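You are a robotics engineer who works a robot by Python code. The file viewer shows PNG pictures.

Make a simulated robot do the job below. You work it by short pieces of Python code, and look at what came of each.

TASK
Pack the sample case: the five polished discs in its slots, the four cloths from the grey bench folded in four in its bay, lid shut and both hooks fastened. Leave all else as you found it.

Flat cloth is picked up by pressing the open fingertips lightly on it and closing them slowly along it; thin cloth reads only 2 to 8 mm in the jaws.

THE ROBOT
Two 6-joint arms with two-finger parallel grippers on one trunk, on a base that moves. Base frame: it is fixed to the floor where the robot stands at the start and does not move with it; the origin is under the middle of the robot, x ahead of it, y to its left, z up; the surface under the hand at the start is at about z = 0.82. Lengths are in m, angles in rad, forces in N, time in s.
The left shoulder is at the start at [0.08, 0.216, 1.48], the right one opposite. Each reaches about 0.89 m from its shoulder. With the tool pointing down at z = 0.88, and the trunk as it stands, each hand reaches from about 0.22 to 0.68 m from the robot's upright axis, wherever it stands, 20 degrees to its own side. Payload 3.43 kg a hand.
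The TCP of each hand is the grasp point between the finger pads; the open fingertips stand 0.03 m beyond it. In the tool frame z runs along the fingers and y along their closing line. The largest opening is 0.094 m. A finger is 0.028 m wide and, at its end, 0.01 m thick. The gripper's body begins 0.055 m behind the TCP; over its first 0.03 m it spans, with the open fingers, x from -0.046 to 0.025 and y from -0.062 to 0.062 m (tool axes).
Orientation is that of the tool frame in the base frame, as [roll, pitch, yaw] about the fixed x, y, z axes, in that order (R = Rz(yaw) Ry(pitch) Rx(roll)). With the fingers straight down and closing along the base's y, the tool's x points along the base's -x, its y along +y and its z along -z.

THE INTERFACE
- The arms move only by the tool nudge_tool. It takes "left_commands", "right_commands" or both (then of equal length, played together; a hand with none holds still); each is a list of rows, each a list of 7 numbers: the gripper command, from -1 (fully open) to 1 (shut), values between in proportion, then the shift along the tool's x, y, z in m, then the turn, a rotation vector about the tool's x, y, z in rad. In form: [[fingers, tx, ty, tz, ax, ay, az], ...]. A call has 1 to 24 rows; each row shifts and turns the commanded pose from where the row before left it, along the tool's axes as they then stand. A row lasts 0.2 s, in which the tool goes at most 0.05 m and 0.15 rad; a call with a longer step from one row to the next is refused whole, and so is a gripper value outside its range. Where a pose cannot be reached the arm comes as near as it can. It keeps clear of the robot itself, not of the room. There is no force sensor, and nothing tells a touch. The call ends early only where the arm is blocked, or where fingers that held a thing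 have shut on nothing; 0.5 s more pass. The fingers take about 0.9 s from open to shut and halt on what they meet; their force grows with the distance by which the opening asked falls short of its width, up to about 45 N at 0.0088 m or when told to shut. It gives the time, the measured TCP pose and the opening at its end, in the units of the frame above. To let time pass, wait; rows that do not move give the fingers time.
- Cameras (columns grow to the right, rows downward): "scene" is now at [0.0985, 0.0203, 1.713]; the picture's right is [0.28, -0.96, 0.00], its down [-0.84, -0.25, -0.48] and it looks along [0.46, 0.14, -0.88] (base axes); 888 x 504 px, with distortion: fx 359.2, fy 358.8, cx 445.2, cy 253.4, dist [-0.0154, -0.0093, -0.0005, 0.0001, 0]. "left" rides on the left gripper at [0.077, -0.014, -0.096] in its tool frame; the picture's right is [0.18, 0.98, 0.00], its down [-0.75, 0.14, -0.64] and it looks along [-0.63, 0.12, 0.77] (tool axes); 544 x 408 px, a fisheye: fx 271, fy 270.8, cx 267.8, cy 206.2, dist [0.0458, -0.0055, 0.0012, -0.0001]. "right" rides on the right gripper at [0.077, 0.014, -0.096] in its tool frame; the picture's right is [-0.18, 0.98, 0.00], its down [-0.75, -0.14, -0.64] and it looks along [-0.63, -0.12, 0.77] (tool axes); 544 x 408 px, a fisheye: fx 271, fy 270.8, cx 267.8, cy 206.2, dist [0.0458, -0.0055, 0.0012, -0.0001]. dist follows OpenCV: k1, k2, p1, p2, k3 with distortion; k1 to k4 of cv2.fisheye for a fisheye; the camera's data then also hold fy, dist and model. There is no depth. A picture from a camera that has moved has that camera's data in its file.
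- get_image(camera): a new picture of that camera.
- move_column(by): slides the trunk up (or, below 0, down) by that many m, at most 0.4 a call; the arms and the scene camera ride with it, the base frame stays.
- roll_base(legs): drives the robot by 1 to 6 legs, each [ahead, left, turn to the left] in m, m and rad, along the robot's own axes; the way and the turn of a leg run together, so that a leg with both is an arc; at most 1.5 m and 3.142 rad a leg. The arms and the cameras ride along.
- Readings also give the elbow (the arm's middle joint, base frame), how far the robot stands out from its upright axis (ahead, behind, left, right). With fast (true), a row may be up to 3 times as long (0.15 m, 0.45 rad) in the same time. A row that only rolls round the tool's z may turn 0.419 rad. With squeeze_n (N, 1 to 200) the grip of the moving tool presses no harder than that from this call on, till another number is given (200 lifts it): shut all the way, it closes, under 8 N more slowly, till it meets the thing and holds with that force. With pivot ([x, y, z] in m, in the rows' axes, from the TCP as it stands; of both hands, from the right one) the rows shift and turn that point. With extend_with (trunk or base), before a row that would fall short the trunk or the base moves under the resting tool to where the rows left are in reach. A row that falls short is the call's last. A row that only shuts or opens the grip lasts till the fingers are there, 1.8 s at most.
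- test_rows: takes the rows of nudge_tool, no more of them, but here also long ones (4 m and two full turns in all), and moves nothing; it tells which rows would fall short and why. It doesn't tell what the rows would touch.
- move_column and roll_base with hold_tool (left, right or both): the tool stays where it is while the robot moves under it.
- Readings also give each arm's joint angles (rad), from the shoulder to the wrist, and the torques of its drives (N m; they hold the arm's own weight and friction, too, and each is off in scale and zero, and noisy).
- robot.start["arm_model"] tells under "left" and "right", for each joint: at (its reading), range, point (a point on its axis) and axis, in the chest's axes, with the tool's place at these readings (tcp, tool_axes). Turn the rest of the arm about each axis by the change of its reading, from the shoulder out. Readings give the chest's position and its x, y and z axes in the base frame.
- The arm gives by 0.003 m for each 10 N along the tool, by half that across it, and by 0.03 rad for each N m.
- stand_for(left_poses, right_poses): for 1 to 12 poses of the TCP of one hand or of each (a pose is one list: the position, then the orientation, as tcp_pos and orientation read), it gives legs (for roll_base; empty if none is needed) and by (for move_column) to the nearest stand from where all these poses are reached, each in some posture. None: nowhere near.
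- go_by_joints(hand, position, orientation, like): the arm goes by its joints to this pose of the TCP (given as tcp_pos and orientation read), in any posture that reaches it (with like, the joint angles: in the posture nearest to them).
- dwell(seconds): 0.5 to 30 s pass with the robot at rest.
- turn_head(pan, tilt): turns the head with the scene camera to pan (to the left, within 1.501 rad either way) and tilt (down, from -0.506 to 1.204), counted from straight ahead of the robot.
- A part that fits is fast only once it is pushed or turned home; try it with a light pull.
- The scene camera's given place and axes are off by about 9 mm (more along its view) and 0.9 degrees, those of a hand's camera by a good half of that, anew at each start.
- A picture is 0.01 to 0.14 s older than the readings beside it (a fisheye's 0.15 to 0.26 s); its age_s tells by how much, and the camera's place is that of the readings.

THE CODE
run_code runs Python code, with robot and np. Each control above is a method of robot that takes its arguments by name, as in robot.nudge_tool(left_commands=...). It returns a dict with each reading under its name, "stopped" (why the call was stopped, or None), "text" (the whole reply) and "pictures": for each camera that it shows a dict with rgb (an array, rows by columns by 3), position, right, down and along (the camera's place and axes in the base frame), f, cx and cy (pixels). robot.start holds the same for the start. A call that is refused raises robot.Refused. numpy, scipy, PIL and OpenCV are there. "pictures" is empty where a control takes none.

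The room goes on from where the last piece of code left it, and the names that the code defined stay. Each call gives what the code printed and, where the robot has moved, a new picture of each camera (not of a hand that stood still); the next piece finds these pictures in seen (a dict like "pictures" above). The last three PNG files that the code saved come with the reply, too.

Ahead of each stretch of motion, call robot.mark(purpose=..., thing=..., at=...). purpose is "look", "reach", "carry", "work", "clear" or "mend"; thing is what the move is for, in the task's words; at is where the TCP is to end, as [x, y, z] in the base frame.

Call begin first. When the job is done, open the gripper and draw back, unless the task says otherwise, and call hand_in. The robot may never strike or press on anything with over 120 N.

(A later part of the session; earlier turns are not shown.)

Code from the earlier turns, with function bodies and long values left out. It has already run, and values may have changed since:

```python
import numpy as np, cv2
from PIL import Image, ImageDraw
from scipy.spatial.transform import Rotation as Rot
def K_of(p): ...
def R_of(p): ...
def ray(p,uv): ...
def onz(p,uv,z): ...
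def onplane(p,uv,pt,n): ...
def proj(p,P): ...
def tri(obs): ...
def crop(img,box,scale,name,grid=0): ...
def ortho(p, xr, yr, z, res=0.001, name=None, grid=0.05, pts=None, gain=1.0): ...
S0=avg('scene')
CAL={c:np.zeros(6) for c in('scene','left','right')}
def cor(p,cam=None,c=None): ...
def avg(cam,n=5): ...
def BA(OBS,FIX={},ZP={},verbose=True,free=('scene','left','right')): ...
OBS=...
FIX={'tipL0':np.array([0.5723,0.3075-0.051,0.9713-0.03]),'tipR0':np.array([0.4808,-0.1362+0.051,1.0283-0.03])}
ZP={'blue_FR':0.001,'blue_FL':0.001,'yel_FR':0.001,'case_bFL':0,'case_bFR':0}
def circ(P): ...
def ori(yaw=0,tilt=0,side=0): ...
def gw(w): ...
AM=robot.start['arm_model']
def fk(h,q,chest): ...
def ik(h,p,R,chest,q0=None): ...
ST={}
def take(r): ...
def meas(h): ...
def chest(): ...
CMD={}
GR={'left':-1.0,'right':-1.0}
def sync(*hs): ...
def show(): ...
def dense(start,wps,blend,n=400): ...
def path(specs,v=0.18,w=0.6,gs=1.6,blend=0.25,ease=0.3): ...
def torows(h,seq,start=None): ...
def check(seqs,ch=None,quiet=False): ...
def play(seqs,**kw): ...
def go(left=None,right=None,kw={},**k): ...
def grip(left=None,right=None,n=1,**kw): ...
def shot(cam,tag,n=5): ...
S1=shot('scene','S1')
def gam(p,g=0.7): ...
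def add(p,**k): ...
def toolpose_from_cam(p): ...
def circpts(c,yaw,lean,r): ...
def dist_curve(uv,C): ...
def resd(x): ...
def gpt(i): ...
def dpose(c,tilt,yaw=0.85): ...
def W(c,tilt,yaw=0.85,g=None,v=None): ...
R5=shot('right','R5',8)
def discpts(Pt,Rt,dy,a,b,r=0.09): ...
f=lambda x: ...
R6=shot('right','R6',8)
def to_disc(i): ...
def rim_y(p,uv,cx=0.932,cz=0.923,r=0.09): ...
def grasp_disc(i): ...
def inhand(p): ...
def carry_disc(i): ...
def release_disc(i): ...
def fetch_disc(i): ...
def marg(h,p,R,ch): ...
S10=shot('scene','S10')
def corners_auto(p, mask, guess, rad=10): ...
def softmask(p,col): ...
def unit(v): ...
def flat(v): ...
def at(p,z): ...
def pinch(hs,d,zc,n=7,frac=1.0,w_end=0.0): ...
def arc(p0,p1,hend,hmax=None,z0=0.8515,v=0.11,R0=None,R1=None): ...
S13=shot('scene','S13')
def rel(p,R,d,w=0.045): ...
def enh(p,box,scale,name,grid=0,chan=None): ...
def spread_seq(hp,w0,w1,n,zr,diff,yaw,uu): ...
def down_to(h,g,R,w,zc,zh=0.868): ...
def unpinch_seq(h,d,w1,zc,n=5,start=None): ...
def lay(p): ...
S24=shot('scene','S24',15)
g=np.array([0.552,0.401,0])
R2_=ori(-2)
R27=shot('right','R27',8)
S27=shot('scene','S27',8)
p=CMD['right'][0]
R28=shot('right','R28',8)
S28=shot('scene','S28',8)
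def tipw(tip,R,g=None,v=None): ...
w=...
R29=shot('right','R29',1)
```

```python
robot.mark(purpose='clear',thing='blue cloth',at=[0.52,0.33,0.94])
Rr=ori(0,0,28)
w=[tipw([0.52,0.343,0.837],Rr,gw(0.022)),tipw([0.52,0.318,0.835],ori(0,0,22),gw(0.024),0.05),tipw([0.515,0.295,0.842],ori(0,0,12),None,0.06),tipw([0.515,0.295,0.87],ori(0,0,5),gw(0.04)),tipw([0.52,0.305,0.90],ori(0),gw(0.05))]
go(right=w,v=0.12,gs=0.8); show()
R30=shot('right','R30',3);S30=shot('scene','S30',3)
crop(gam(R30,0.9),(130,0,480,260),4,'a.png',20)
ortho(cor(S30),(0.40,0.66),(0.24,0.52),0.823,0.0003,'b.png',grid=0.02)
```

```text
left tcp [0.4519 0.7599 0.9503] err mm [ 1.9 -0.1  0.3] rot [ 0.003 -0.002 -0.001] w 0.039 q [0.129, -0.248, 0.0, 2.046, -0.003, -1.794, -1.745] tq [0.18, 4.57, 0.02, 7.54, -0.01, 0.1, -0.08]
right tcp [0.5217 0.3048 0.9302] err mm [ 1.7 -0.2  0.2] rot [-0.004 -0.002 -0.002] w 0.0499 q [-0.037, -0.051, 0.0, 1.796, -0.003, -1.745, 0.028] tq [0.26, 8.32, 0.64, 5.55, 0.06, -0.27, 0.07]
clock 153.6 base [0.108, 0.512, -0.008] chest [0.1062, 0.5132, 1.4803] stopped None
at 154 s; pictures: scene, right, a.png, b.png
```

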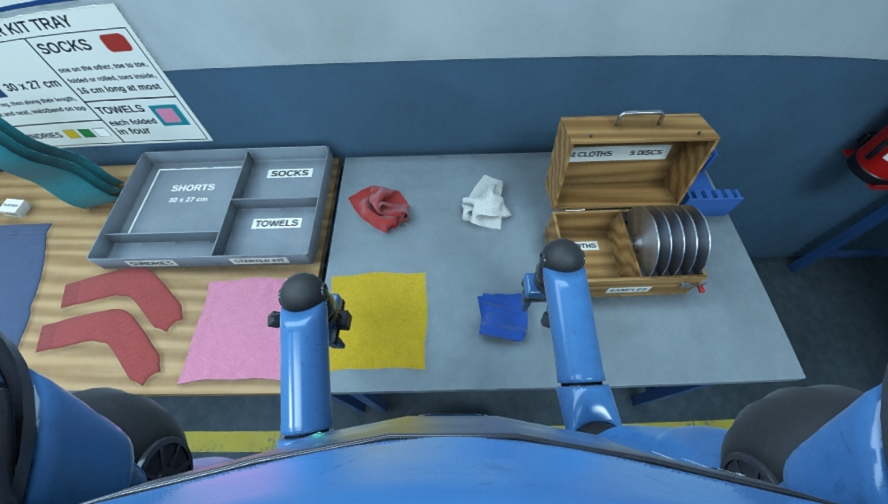

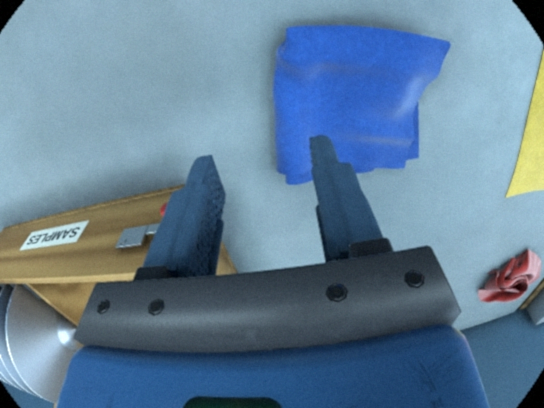

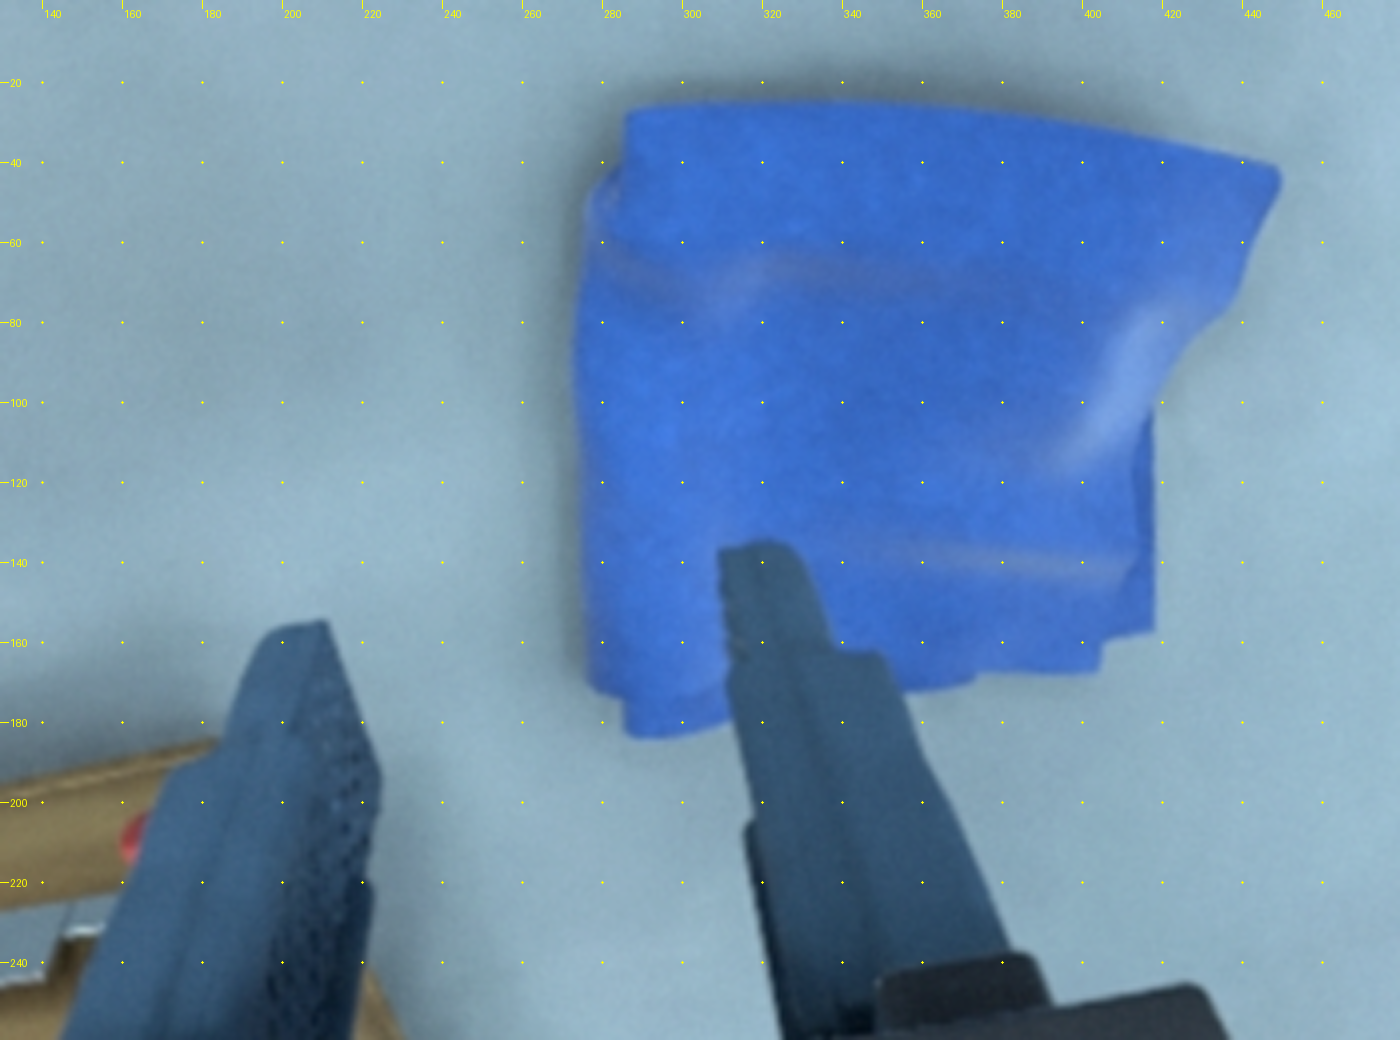

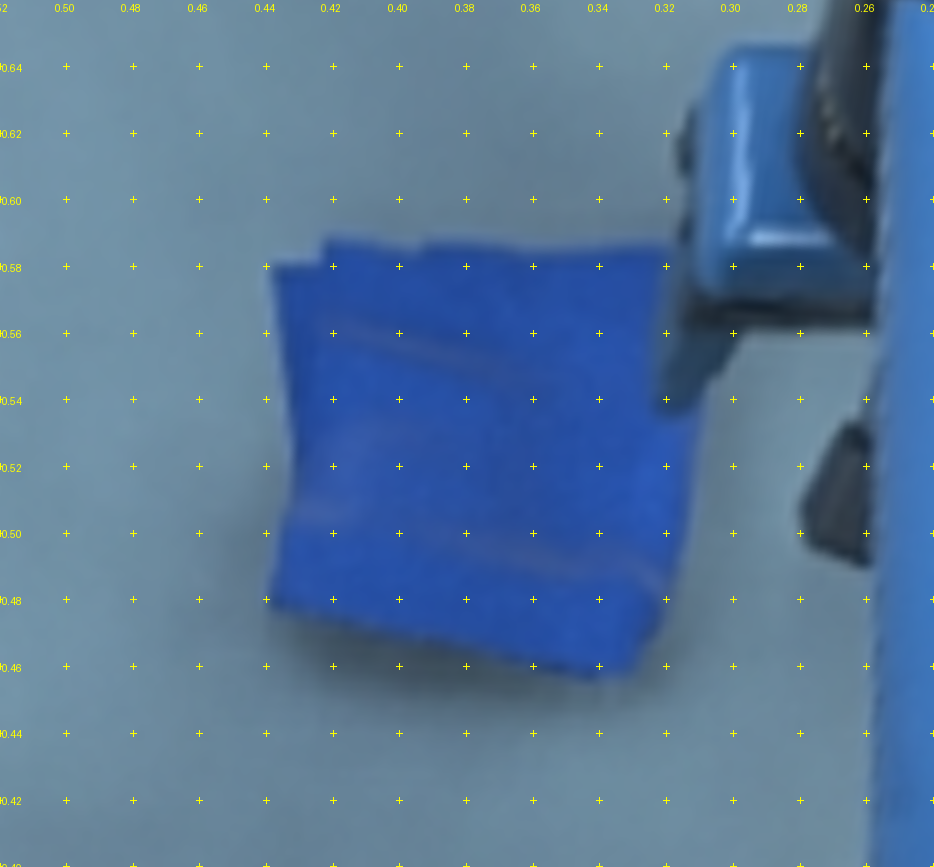

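```python
def box_edges(lo,hi):
    c=np.array([[x,y,z] for x in(lo[0],hi[0]) for y in(lo[1],hi[1]) for z in(lo[2],hi[2])])
    return [(c[i],c[j]) for i in range(8) for j in range(i) if bin(i^j).count('1')==1]
def ring(c,r,ax=2):
    t=np.linspace(0,2*np.pi,25);P=np.zeros((25,3));a,b=[k for k in range(3) if k!=ax];P[:,a]=r*np.cos(t);P[:,b]=r*np.sin(t);P+=c
    return list(zip(P[:-1],P[1:]))
def overlay(p,hands,box,scale,name,shapes):
    q=cor(p);x0,y0,x1,y1=box
    im=Image.fromarray(cv2.resize(gam(p,0.7)[y0:y1,x0:x1],None,fx=scale,fy=scale,interpolation=cv2.INTER_CUBIC));d=ImageDraw.Draw(im)
    for h in hands:
        P=np.array(p['st'][h+'_tcp_pos']);R=Rot.from_euler('xyz',p['st'][h+'_orientation'])
        for col,E in shapes(h):
            for a,b in E:
                uv=(proj(q,P+R.apply([a,b]))-[x0,y0]+.5)*scale; d.line([tuple(uv[0]),tuple(uv[1])],fill=col)
    im.save(name)
def shapes(h):
    s=-1 if h=='left' else 1
    return [('yellow',box_edges([-0.046,-0.055,-0.10],[0.025,0.055,-0.055])),('red',box_edges([0.068,s*0.014-0.016,-0.125],[0.10,s*0.014+0.016,-0.09])),
            ('lime',box_edges([-0.07,-0.02,-0.15],[-0.04,0.02,-0.11])),('white',ring([0,0,-0.205],0.05)+ring([0,0,-0.135],0.04))]
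overlay(S24,['left'],(250,260,370,380),10,'a.png',shapes)
overlay(S13,['left','right'],(390,210,590,310),7,'b.png',shapes)
S29=dict(seen['scene']);
overlay(S30,['right'],(500,225,620,345),10,'c.png',shapes)
```

```text
at 154 s; pictures: a.png, b.png, c.png
```

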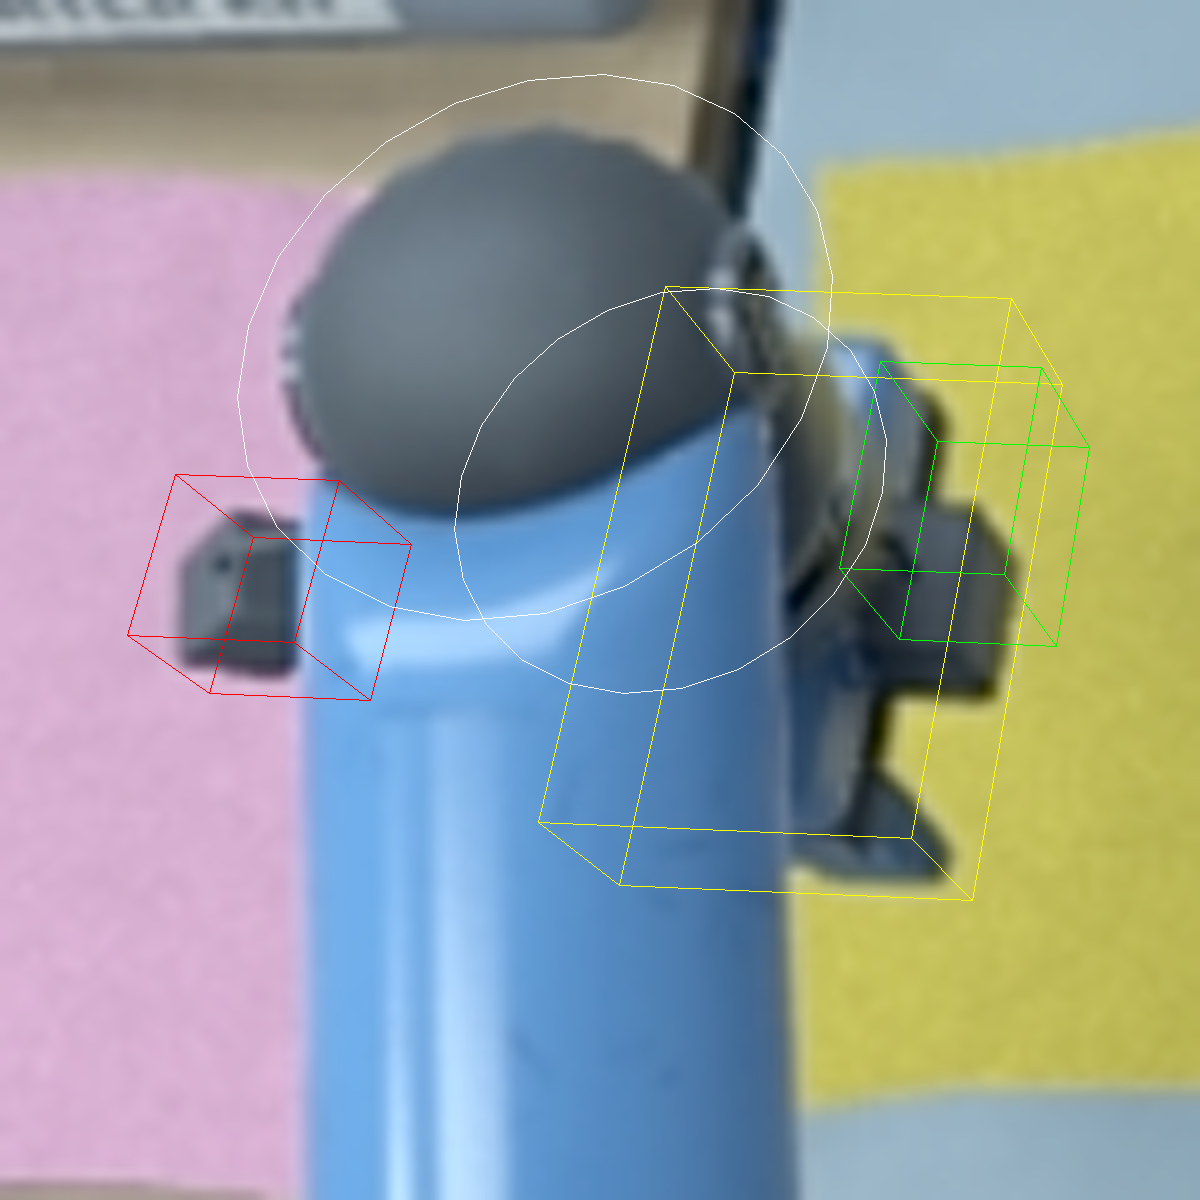

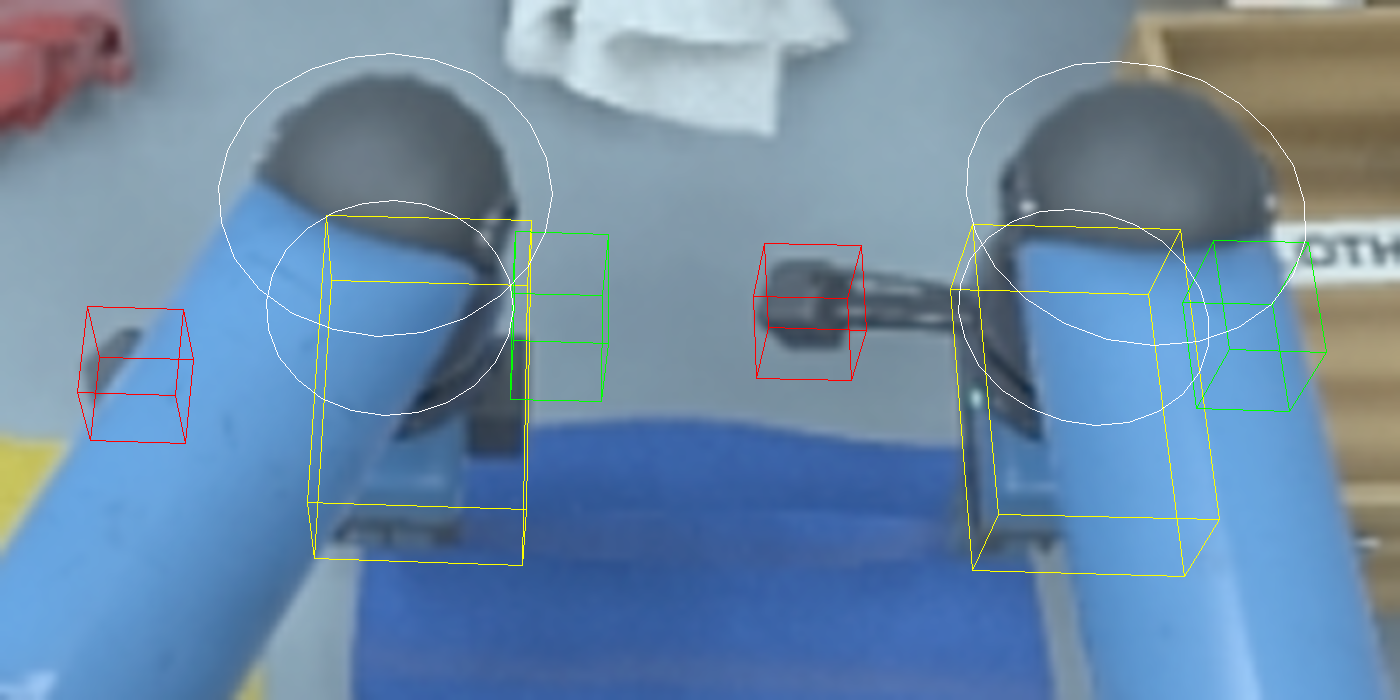

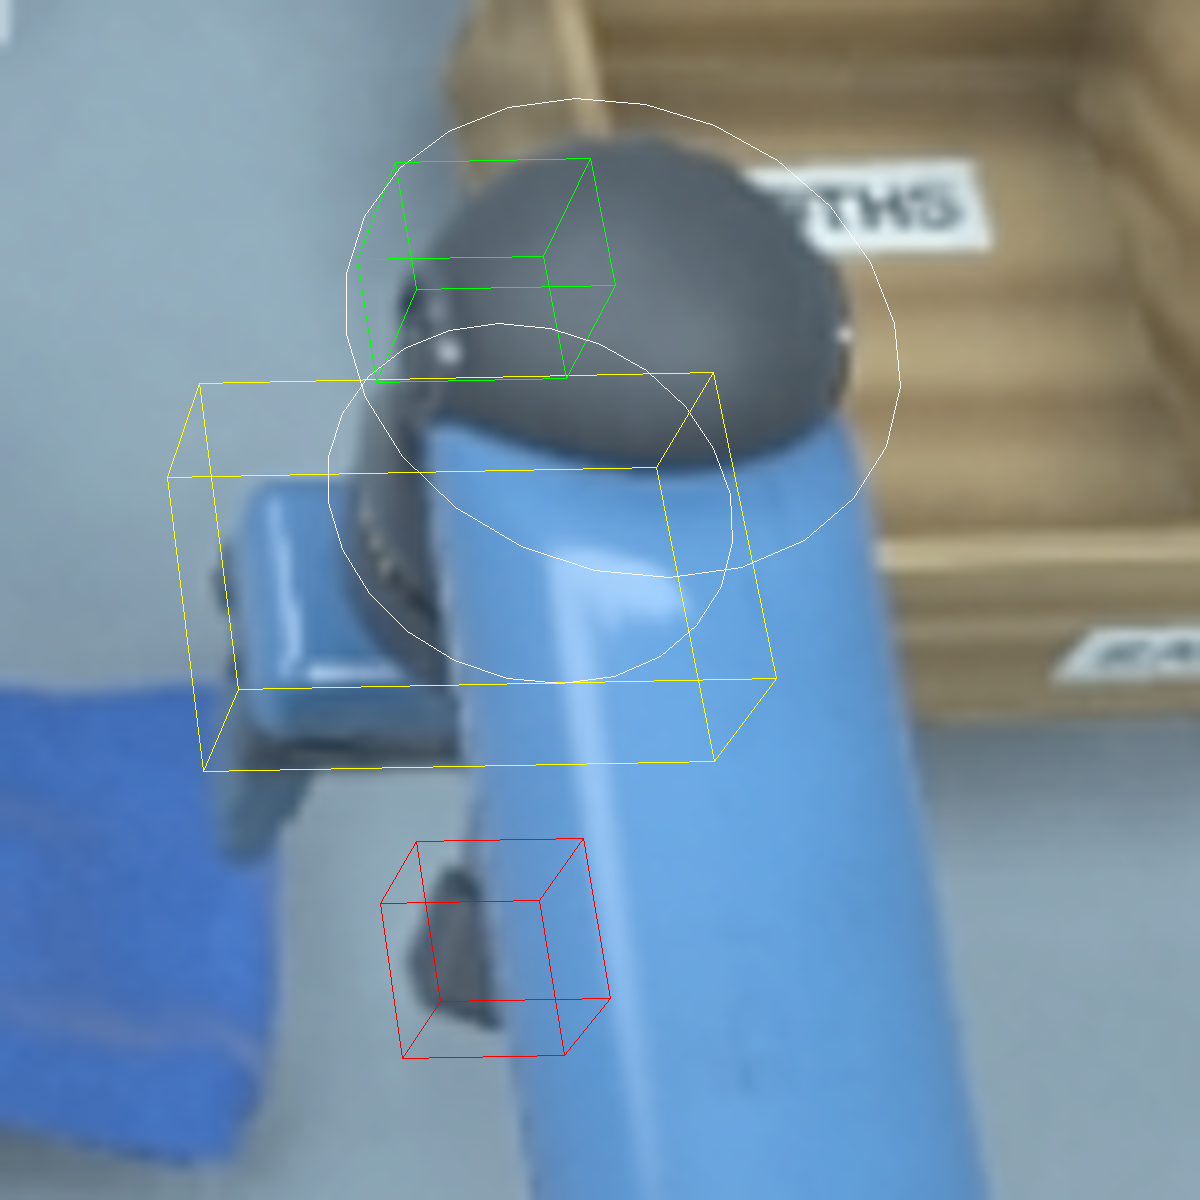

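```python
def wori(yaw,tilt=0,side=0):
    # yaw about the tool's own axis first, then lean in world axes: tilt>0 fingers ahead, side>0 fingers to +y
    return Rot.from_euler('y',-tilt,degrees=True)*Rot.from_euler('x',side,degrees=True)*ori(yaw)
def probe(Lw,Rw):
    a={}
    for h,w in(('left',Lw),('right',Rw)):
        a[h+'_commands']=torows(h,[(x[0],x[1],x[2] if x[2] is not None else 0.9) for x in w])
    r=robot.test_rows(**a); return r
def two(sp,RL,RR,c=(0.55,0.48,0.87)):
    c=np.array(c)
    return ([tipw(c+[0,0.13,0.03],RL),tipw(c+[0,sp/2,0],RL)],[tipw(c-[0,0.13,-0.03],RR),tipw(c-[0,sp/2,0],RR)])
r=probe(*two(0.09,wori(-90,0,-10),wori(90,0,10))); print(r)
for nm,sp,RL,RR in[('b2b0',0.10,wori(-90),wori(90)),('b2b0',0.08,wori(-90),wori(90)),('lean25',0.09,wori(-90,0,-25),wori(-90)),('lean15',0.09,wori(-90,0,-15),wori(-90)),('stag24',0.09,wori(-90,12),wori(-90,-12)),('stag36',0.09,wori(-90,24),wori(-90,-12)),('none',0.09,wori(-90),wori(-90))]:
    print(nm,sp,probe(*two(sp,RL,RR))['text'])
```

```text
{'stopped': None, 'text': 'every row is in reach', 'every row is in reach': '', 'pictures': {}}
b2b0 0.1 every row is in reach
b2b0 0.08 every row is in reach
lean25 0.09 every row is in reach
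lean15 0.09 every row is in reach
stag24 0.09 every row is in reach
stag36 0.09 every row is in reach
none 0.09 left hand would fall short: row 2 (row 2: the arm would meet the other arm; short by 0.014 m and 0.0 rad; another posture of the arm reaches the last pose; with extend_with the robot looks for a place from which the rows are in reach)
right hand would fall short: row 2 (row 2: the arm would meet the other arm; short by 0.011 m and 0.0 rad; another posture of the arm reaches the last pose; with extend_with the robot looks for a place from which the rows are in reach)
at 154 s; pictures: scene
```

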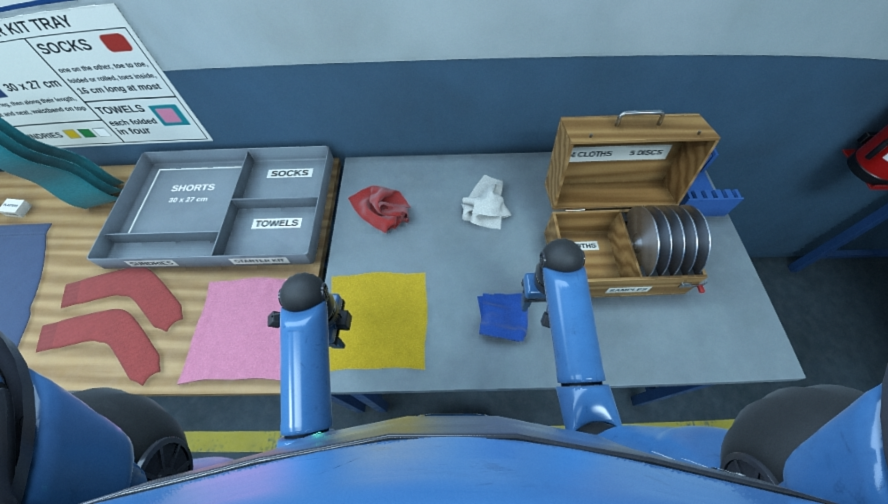

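```python
crop(gam(S10),(535,100,735,310),6,'a.png',10)
crop(gam(R5),(380,80,520,300),5,'b.png',10)
crop(gam(R6),(400,150,544,390),5,'c.png',10)
```

```text
at 154 s; pictures: a.png, b.png, c.png
```

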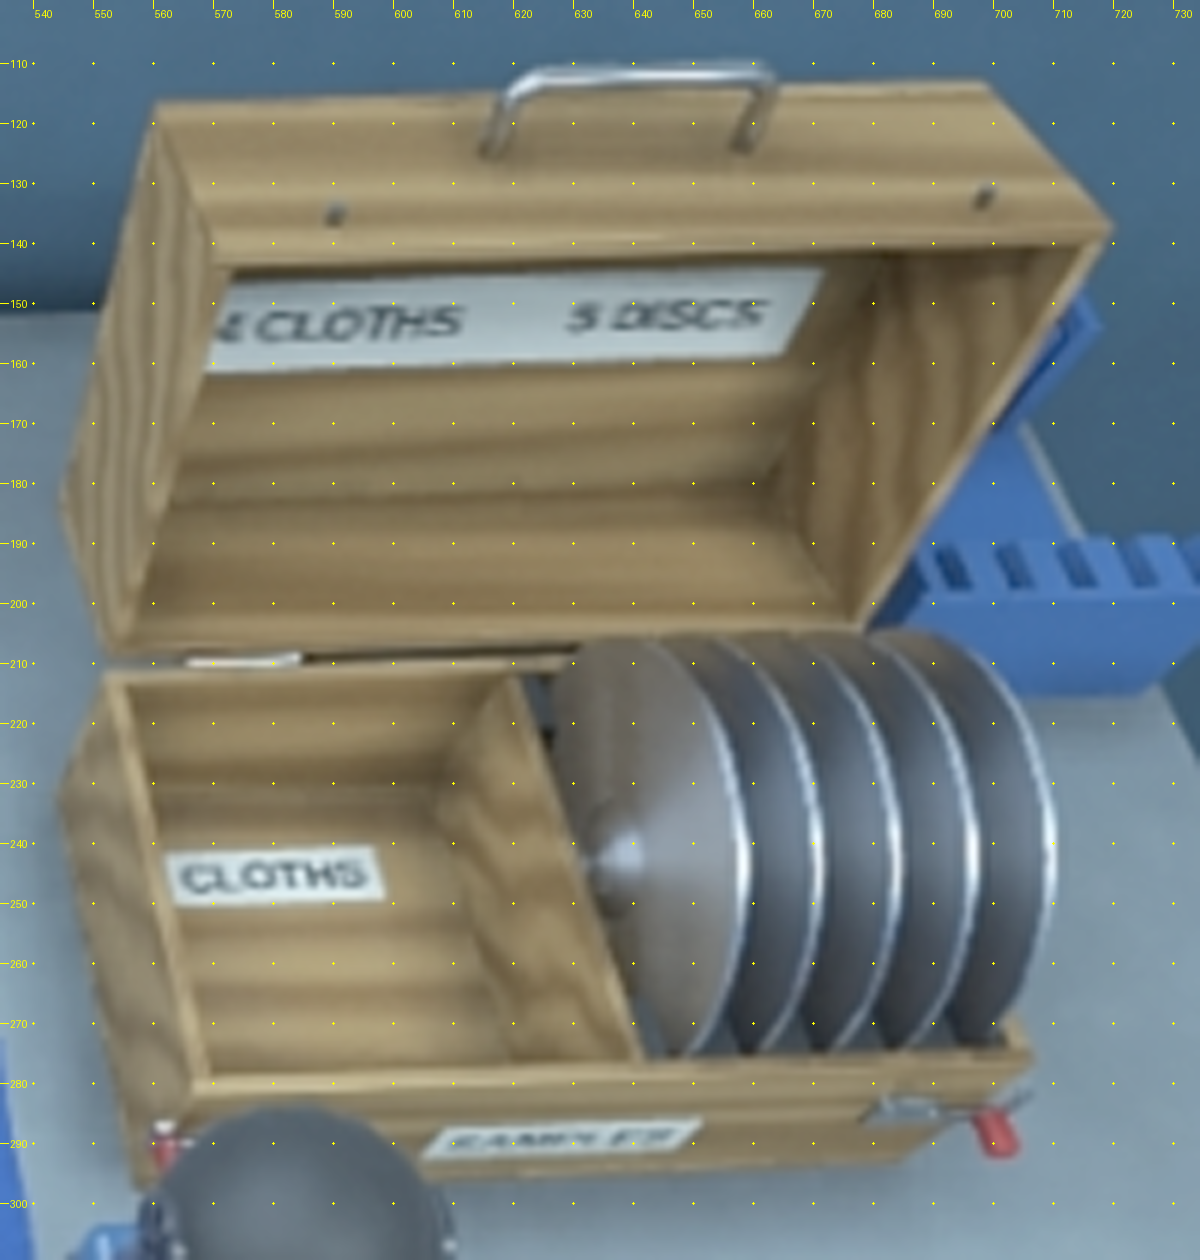

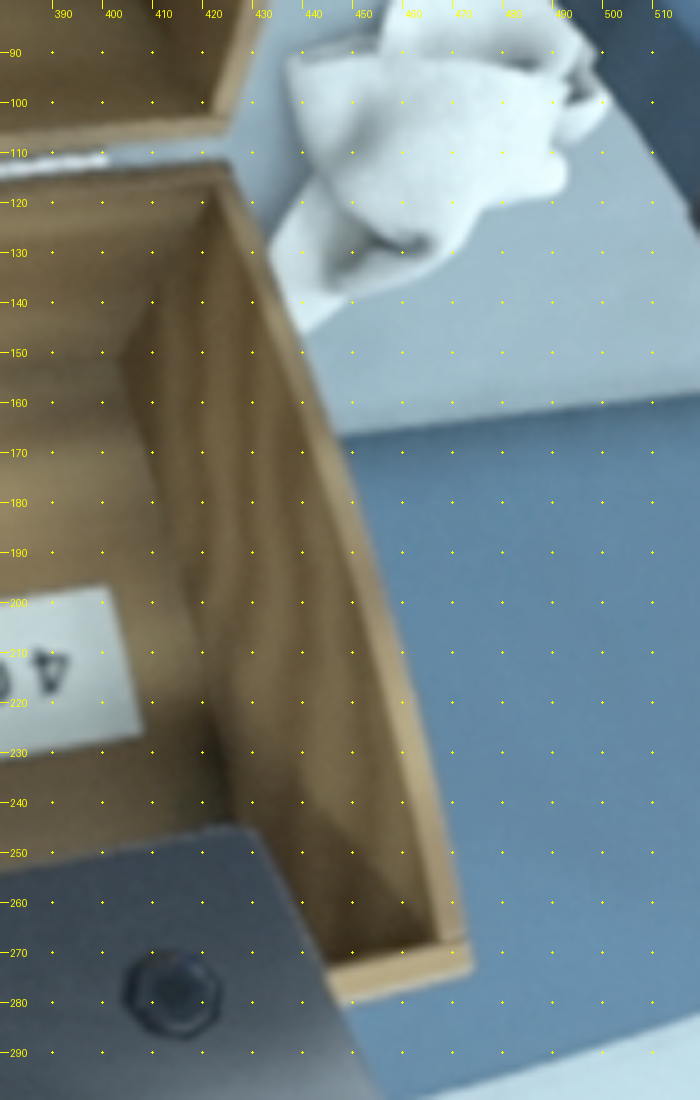

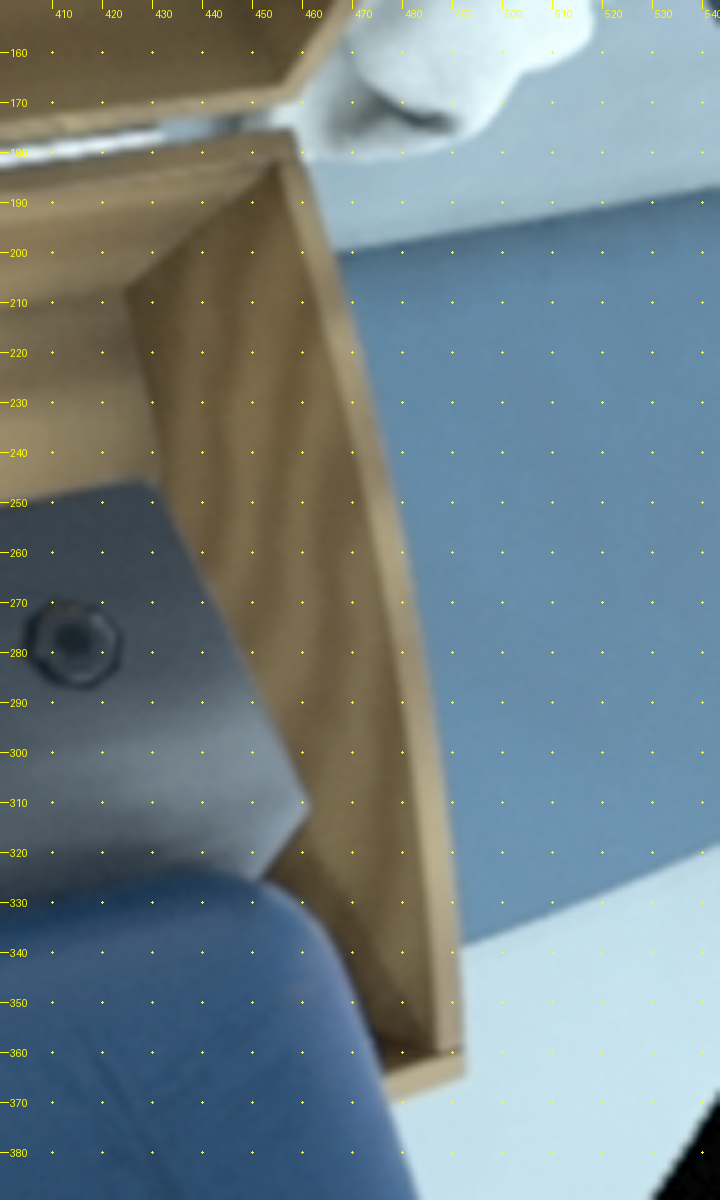

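```python
add(S10,lid_tL=(570,140.5),lid_oL=(560.3,116.7),lid_oR=(698.5,113),lid_tR=(720,137),pinL=(590.3,135.3),pinR=(698.5,132.3),lab_br=(665,158.5),
    case_tBL=(552,211.5),case_tFL=(566.7,281.7),case_tFR=(706.5,276),case_bFL=(557,297.3),case_bFR=(684.5,293),clo_bl=(563.3,250.7),clo_tl=(561.7,241.7),clo_br=(598.7,249.3),clo_tr=(596.7,240.3),
    lid_hL=(552,208.5),lid_bL=(544.3,183),hbL=(616.3,124.5),hbR=(658,123.7),hmid=(641,111.7),case_bBL=(543.7,233))
add(R5,lid_tL=(474.3,273.3),lid_hL=(425,111.3),case_tBL=(425,106),lab_bl=(401.3,196.5))
add(S1,hbL=(391.3,223.7),hbR=(432.7,219.7),hmid=(411,210.7),lid_hL=(356,305.7))
add(S0,hbL=(503.3,88.3),hbR=(543.7,94.7),hmid=(526,78.7),lid_hL=(447,162.7))
ZP['case_bBL']=0
PT,ZT=BA(OBS,FIX,ZP,verbose=False)
for n in PT:
    if n.startswith(('lid','case','pin','h')): print(n,np.round(PT[n],4))
print(CAL,ZT)
print('lid_bL',onplane(cor(S10),[(544.3,183)],PT['lid_hL'],[0.015,-1,0]))
```

```text
case_bFL [0.5723 0.2266 0.819 ]
case_tFL [0.573  0.2264 0.9196]
case_tBL [0.7797 0.2297 0.9222]
case_bFR [ 0.578  -0.1161  0.8195]
case_tFR [ 0.5782 -0.116   0.9203]
case_tBR [ 0.785  -0.1124  0.9234]
hingeR [ 0.7896 -0.0508  0.9217]
pinL [0.8372 0.1845 1.1329]
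pinR [ 0.8402 -0.0651  1.1342]
lid_tL [0.8241 0.2324 1.13  ]
lid_oL [0.925  0.2326 1.1137]
lid_oR [ 0.93   -0.1102  1.1149]
lid_tR [ 0.8269 -0.1114  1.1328]
lid_hL [0.7869 0.2303 0.9243]
hbL [0.8809 0.1106 1.1242]
hbR [0.8828 0.0106 1.1242]
hmid [0.892  0.0607 1.1514]
case_bBL [0.7774 0.2307 0.8193]
{'scene': array([ 0.0008, -0.0132,  0.0113, -0.0002,  0.0068,  0.0017]), 'left': array([-0.0017, -0.0053,  0.0051,  0.0044, -0.    ,  0.0039]), 'right': array([-0.0036, -0.0025,  0.0042,  0.0021, -0.0006,  0.0027])} 0.8192922503031177
lid_bL [[0.8906 0.2319 0.9096]]
at 154 s; pictures: none, as the robot has not moved
```

```python
h4=r'''
CO=np.array([0.5725,0.2266,0.8195]); CR=Rot.from_euler('z',0.95,degrees=True)
def cw(p): return CO+CR.apply(p)      # case frame: origin front-left-bottom, x back, y left
HINGE=np.array([0.211,0,0.102])
LID={'ang':100.0}
def sd_box(P,lo,hi):
    lo=np.array(lo);hi=np.array(hi);d=np.abs(P-(lo+hi)/2)-(hi-lo)/2
    return np.linalg.norm(np.maximum(d,0),axis=1)+np.minimum(d.max(1),0)
def sd_cap(P,a,b,r):
    t=np.clip((P-a)@(b-a)/((b-a)@(b-a)+1e-12),0,1); return np.linalg.norm(P-a-t[:,None]*(b-a),axis=1)-r
def env_sd(P):
    Q=CR.inv().apply(P-CO); o={}
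    o['front']=sd_box(Q,[0,-0.343,0],[0.008,0,0.1008]); o['back']=sd_box(Q,[0.198,-0.343,0],[0.215,0,0.105])
    o['leftwall']=sd_box(Q,[0,-0.008,0],[0.206,0,0.1008]); o['slots']=sd_box(Q,[0,-0.343,0],[0.206,-0.180,0.1008])
    o['floor']=sd_box(Q,[0,-0.343,0],[0.206,0,0.008])
    d=np.c_[np.hypot(Q[:,0]-0.106,Q[:,2]-0.104)-0.091,np.abs(Q[:,1]+0.257)-0.067]
    o['discs']=np.linalg.norm(np.maximum(d,0),axis=1)+np.minimum(d.max(1),0)
    if LID.get('hooks',True):
        o['hookL']=sd_box(Q,[-0.026,-0.05,0.055],[0,0.014,0.09]); o['hookR']=sd_box(Q,[-0.026,-0.357,0.055],[0,-0.29,0.09])
    L=Rot.from_euler('y',LID['ang'],degrees=True).inv().apply(Q-HINGE)
    o['lid']=np.min([sd_box(L,[-0.211,-0.343,0],[-0.203,0,0.102]),sd_box(L,[-0.013,-0.343,0],[-0.005,0,0.102]),sd_box(L,[-0.211,-0.008,0],[-0.005,0,0.102]),
                     sd_box(L,[-0.211,-0.343,0],[-0.005,-0.335,0.102]),sd_box(L,[-0.211,-0.343,0.094],[-0.005,0,0.102])],0)
    if LID.get('handle',True): o['handle']=sd_box(L,[-0.245,-0.226,0.053],[-0.211,-0.117,0.066])
    o['wall']=1.105-P[:,0]
    o['tray']=sd_box(P,[0.66,0.87,0.8],[1.1,1.5,0.89])
    o['rack']=sd_box(P,[0.826,-0.328,0.8],[1.04,-0.166,0.906])
    return o
def hand_boxes(h,w):
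    s=-1 if h=='left' else 1; a=w/2
    return {'tipA':([-0.014,a,0.005],[0.014,a+0.0105,0.03]),'tipB':([-0.014,-a-0.0105,0.005],[0.014,-a,0.03]),
     'finA':([-0.014,a,-0.055],[0.014,a+0.0165,0.006]),'finB':([-0.014,-a-0.0165,-0.055],[0.014,-a,0.006]),
     'body':([-0.025,-max(0.05,a+0.016),-0.10],[0.025,max(0.05,a+0.016),-0.055]),'plug':([-0.046,-0.017,-0.095],[-0.02,0.017,-0.06]),
     'cam':([0.068,s*0.014-0.014,-0.125],[0.098,s*0.014+0.014,-0.088]),'strut':([0.03,s*0.008-0.009,-0.128],[0.07,s*0.008+0.009,-0.10])}
def box_pts(lo,hi,st=0.007):
    g=[np.linspace(l,h,max(2,int(np.ceil((h-l)/st))+1)) for l,h in zip(lo,hi)]
    P=np.stack(np.meshgrid(*g,indexing='ij'),-1).reshape(-1,3)
    return P[(np.isclose(P,lo)|np.isclose(P,hi)).any(1)]
_BP={}
def hand_geo(h,p,R,w,J):
    key=(h,round(w,3))
    if key not in _BP:
        B=hand_boxes(h,w); pts=[box_pts(*b) for b in B.values()]; _BP[key]=(B,np.vstack(pts),sum([[n]*len(q) for n,q in zip(B,pts)],[]))
    B,pts,nm=_BP[key]
    caps={'flange':(p+R.apply([0,0,-0.125]),J[5],0.037),'fore':(J[3],J[5],0.043),'upper':(J[1],J[3],0.055)}
    P=[p+R.apply(pts)];rad=[np.zeros(len(pts))];nm=list(nm)
    for n,(a,b,r) in caps.items():
        k=int(np.linalg.norm(b-a)/0.012)+2; P.append(np.linspace(a,b,k)); rad.append(np.full(k,r)); nm+=[n]*k
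    return dict(p=p,R=R,B=B,caps=caps,P=np.vstack(P),rad=np.concatenate(rad),nm=np.array(nm))
def geo_sd(G,P):
    Q=G['R'].inv().apply(P-G['p'])
    o={n:sd_box(Q,*b) for n,b in G['B'].items()}; o.update({n:sd_cap(P,*c) for n,c in G['caps'].items()}); return o
def clear_state(poses,ch,q0):
    G={};out={};qs={}
    for h,(p,R,g) in poses.items():
        q,e,J=ik(h,p,R,ch,q0[h]); qs[h]=q; out[h+':ik']=(-e if e>0.001 else 1,'')
        rg=np.array(AM[h]['range']); mg=np.minimum(q-rg[:,0],rg[:,1]-q); mg[2]=9; out[h+':joint']=(mg.min(),'J%d'%mg.argmin())
        G[h]=hand_geo(h,p,R,max((1-g)*0.047,0.004),J); g_=G[h]; best=(9,'')
        for n,d in env_sd(g_['P']).items():
            d=d-g_['rad']; i=d.argmin()
            if d[i]<best[0]: best=(d[i],g_['nm'][i]+'-'+n)
        out[h+':env']=best
        m=~np.char.startswith(g_['nm'],'tip')&(g_['P'][:,0]+g_['rad']>0.34); d=(g_['P'][:,2]-g_['rad']-0.82)[m]; out[h+':table']=(d.min(),g_['nm'][m][d.argmin()])
        Q=Rot.from_euler('z',-(ch[3] if len(ch)>3 else 0)).apply(g_['P']-np.array(ch[:3])); m=g_['nm']!='upper'
        d=(np.minimum(sd_box(Q,[-0.12,-0.15,-0.25],[0.135,0.15,0.15]),np.hypot(Q[:,0],Q[:,1])-0.075)-g_['rad'])[m]; out[h+':trunk']=(d.min(),g_['nm'][m][d.argmin()])
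    if len(G)==2:
        best=(9,'')
        for a,b in(('left','right'),('right','left')):
            for n,d in geo_sd(G[b],G[a]['P']).items():
                d=d-G[a]['rad']; i=d.argmin()
                if d[i]<best[0]: best=(d[i],a[0]+'.'+G[a]['nm'][i]+'-'+b[0]+'.'+n)
        out['hands']=best
    return out,qs
def clearance(seqs,ch=None,q0=None,step=1,pr=True):
    ch=ch or chest(); q=q0 or {h:np.array(ST[h+'_joint angles']) for h in('left','right')}; q=dict(q)
    n=len(next(iter(seqs.values()))); W={}
    for i in list(range(0,n-1,step))+[n-1]:
        poses={h:(seqs[h][i][:3] if h in seqs else (CMD[h][0],CMD[h][1],GR[h])) for h in (('left','right') if q0 is None else seqs)}
        o,qs=clear_state(poses,ch,q); q.update(qs)
        for k,(v,nm) in o.items():
            if k not in W or v<W[k][0]: W[k]=(v,nm,i)
    if pr: print('n=%d '%n+'; '.join('%s %.3f %s@%d'%(k,*v) for k,v in W.items() if not(k.endswith('ik') and v[0]==1) and not(k.endswith('table') and v[0]>0.03) and not(k.endswith('trunk') and v[0]>0.06)))
    return W,q
def wori(yaw,tilt=0,side=0):
    return Rot.from_euler('y',-tilt,degrees=True)*Rot.from_euler('x',side,degrees=True)*ori(yaw)
def tipw(tip,R,g=None,v=None): return (np.array(tip,float)-R.apply([0,0,0.03]),R,g,v)
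'''
open('helpers.py','a').write(h4); exec(h4)
def pair(x,z,tl,tr,yc=0.142,sp=0.09,g=0.9,sl=0,sr=0):
    return tipw([x,yc+sp/2,z],wori(-90,tl,sl),g)[:3],tipw([x,yc-sp/2,z],wori(-90,tr,sr),g)[:3]
q0={'left':np.array([-0.8,0.4,0,1.1,0,-1.5,-0.8]),'right':np.array([-0.2,0.3,0,1.3,0,-1.5,1.8])}
for ch in([0.108,0.512,1.30,0],[0.17,0.40,1.38,0],[0.19,0.42,1.40,0],[0.17,0.30,1.44,0],[0.17,0.2,1.48,0]):
  print(ch)
  for nm,a in[('high',(0.70,1.05,45,15)),('touch',(0.745,0.935,30,2)),('mid',(0.69,0.885,20,-6)),('end',(0.645,0.855,14,-12))]:
    L,R=pair(*a); print('   ',nm,end=' '); clearance({'left':[L],'right':[R]},ch,q0)
```

```text
[0.108, 0.512, 1.3, 0]
    high n=1 left:joint 0.563 J5@0; left:env 0.100 tipA-lid@0; right:ik -0.045 @0; right:joint 0.000 J5@0; right:env 0.055 tipB-discs@0; hands -0.023 r.fore-l.flange@0
    touch n=1 left:ik -0.024 @0; left:joint 0.183 J3@0; left:env 0.022 tipB-leftwall@0; right:joint 0.030 J5@0; right:env 0.018 tipA-back@0; hands -0.016 l.fore-r.fore@0
    mid n=1 left:ik -0.022 @0; left:joint 0.183 J3@0; left:env 0.019 finB-leftwall@0; right:ik -0.007 @0; right:joint 0.000 J5@0; right:env 0.012 plug-discs@0; hands -0.019 r.fore-l.flange@0
    end n=1 left:ik -0.017 @0; left:joint 0.183 J3@0; left:env 0.005 body-front@0; right:ik -0.019 @0; right:joint 0.000 J5@0; right:env 0.013 plug-discs@0; hands -0.025 l.flange-r.fore@0
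[0.17, 0.4, 1.38, 0]
    high n=1 left:joint 0.423 J5@0; left:env 0.100 tipA-lid@0; left:trunk 0.034 fore@0; right:ik -0.032 @0; right:joint 0.000 J5@0; right:env 0.055 tipB-discs@0; hands -0.009 l.fore-r.fore@0
    touch n=1 left:joint 0.606 J5@0; left:env 0.022 tipB-leftwall@0; right:joint 0.037 J5@0; right:env 0.018 tipA-back@0; hands -0.016 l.fore-r.fore@0
    mid n=1 left:joint 0.547 J5@0; left:env 0.019 finB-leftwall@0; left:trunk 0.059 fore@0; right:joint 0.011 J5@0; right:env 0.012 plug-discs@0; hands -0.016 l.fore-r.fore@0
    end n=1 left:joint 0.510 J5@0; left:env 0.005 body-front@0; left:trunk 0.049 fore@0; right:ik -0.004 @0; right:joint 0.000 J5@0; right:env 0.013 plug-discs@0; hands -0.016 l.fore-r.fore@0
[0.19, 0.42, 1.4, 0]
    high n=1 left:joint 0.446 J5@0; left:env 0.100 tipA-lid@0; left:trunk 0.026 fore@0; right:ik -0.025 @0; right:joint 0.000 J5@0; right:env 0.055 tipB-discs@0; hands -0.018 l.fore-r.fore@0
    touch n=1 left:joint 0.649 J5@0; left:env 0.022 tipB-leftwall@0; right:joint 0.068 J5@0; right:env 0.018 tipA-back@0; hands -0.023 l.fore-r.fore@0
    mid n=1 left:joint 0.605 J5@0; left:env 0.019 finB-leftwall@0; left:trunk 0.051 fore@0; right:joint 0.050 J5@0; right:env 0.012 plug-discs@0; hands -0.023 l.fore-r.fore@0
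    end n=1 left:joint 0.576 J5@0; left:env 0.005 body-front@0; left:trunk 0.042 fore@0; right:joint 0.027 J5@0; right:env 0.013 plug-discs@0; hands -0.024 l.fore-r.fore@0
[0.17, 0.3, 1.44, 0]
    high n=1 left:joint 0.520 J5@0; left:env 0.100 tipA-lid@0; left:trunk 0.050 fore@0; right:ik -0.002 @0; right:joint 0.000 J5@0; right:env 0.055 tipB-discs@0; hands 0.008 l.fore-r.fore@0
    touch n=1 left:joint 0.672 J5@0; left:env 0.022 tipB-leftwall@0; right:joint 0.195 J5@0; right:env 0.018 tipA-back@0; hands 0.005 r.cam-l.body@0
    mid n=1 left:joint 0.613 J5@0; left:env 0.019 finB-leftwall@0; left:trunk 0.057 fore@0; right:joint 0.177 J5@0; right:env 0.012 plug-discs@0; hands 0.002 r.cam-l.body@0
    end n=1 left:joint 0.579 J5@0; left:env 0.005 body-front@0; left:trunk 0.054 fore@0; right:joint 0.152 J5@0; right:env 0.013 plug-discs@0; hands 0.002 r.cam-l.body@0
[0.17, 0.2, 1.48, 0]
    high n=1 left:joint 0.638 J3@0; left:env 0.100 tipA-lid@0; left:trunk 0.055 fore@0; right:joint 0.116 J5@0; right:env 0.055 tipB-discs@0; hands 0.009 r.cam-l.body@0
    touch n=1 left:joint 0.762 J5@0; left:env 0.022 tipB-leftwall@0; right:joint 0.335 J5@0; right:env 0.018 tipA-back@0; hands 0.005 r.cam-l.body@0
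    mid n=1 left:joint 0.696 J5@0; left:env 0.019 finB-leftwall@0; right:joint 0.327 J5@0; right:env 0.012 plug-discs@0; hands 0.002 r.cam-l.body@0
    end n=1 left:joint 0.662 J5@0; left:env 0.005 body-front@0; right:joint 0.309 J5@0; right:env 0.013 plug-discs@0; hands 0.002 r.cam-l.body@0
at 154 s; pictures: none, as the robot has not moved
```

```python
q=cor(R30); ortho(q,(0.42,0.63),(0.27,0.48),0.826,0.0002,'a.png',grid=0.01)
for z in(0.824,0.83): print(z,onz(q,[(286,27),(277,48),(273,90),(277,168),(286,183),(449,42),(418,157)],z))
S=cor(S30)
print(tri([(q,(286,27)),(S,(522,341))]),tri([(q,(449,42)),(S,(479,334))]))
crop(gam(S30),(465,280,545,350),12,'b.png',10)
```

```text
0.824 [[0.4587 0.3318 0.824 ]
 [0.4723 0.3232 0.824 ]
 [0.5026 0.3147 0.824 ]
 [0.571  0.3057 0.824 ]
 [0.5882 0.3109 0.824 ]
 [0.4774 0.4558 0.824 ]
 [0.58   0.4356 0.824 ]]
0.83 [[0.4584 0.3315 0.83  ]
 [0.4716 0.3231 0.83  ]
 [0.5009 0.3149 0.83  ]
 [0.5672 0.3062 0.83  ]
 [0.5839 0.3113 0.83  ]
 [0.4765 0.4518 0.83  ]
 [0.576  0.4322 0.83  ]]
(array([0.4589, 0.3319, 0.8156]), [array([-0.6, -0.5]), array([-0.2, -0.2])]) (array([0.4719, 0.4411, 0.8447]), [array([-0.9, -3.2]), array([-0.2, -0.9])])
at 154 s; pictures: a.png, b.png
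```

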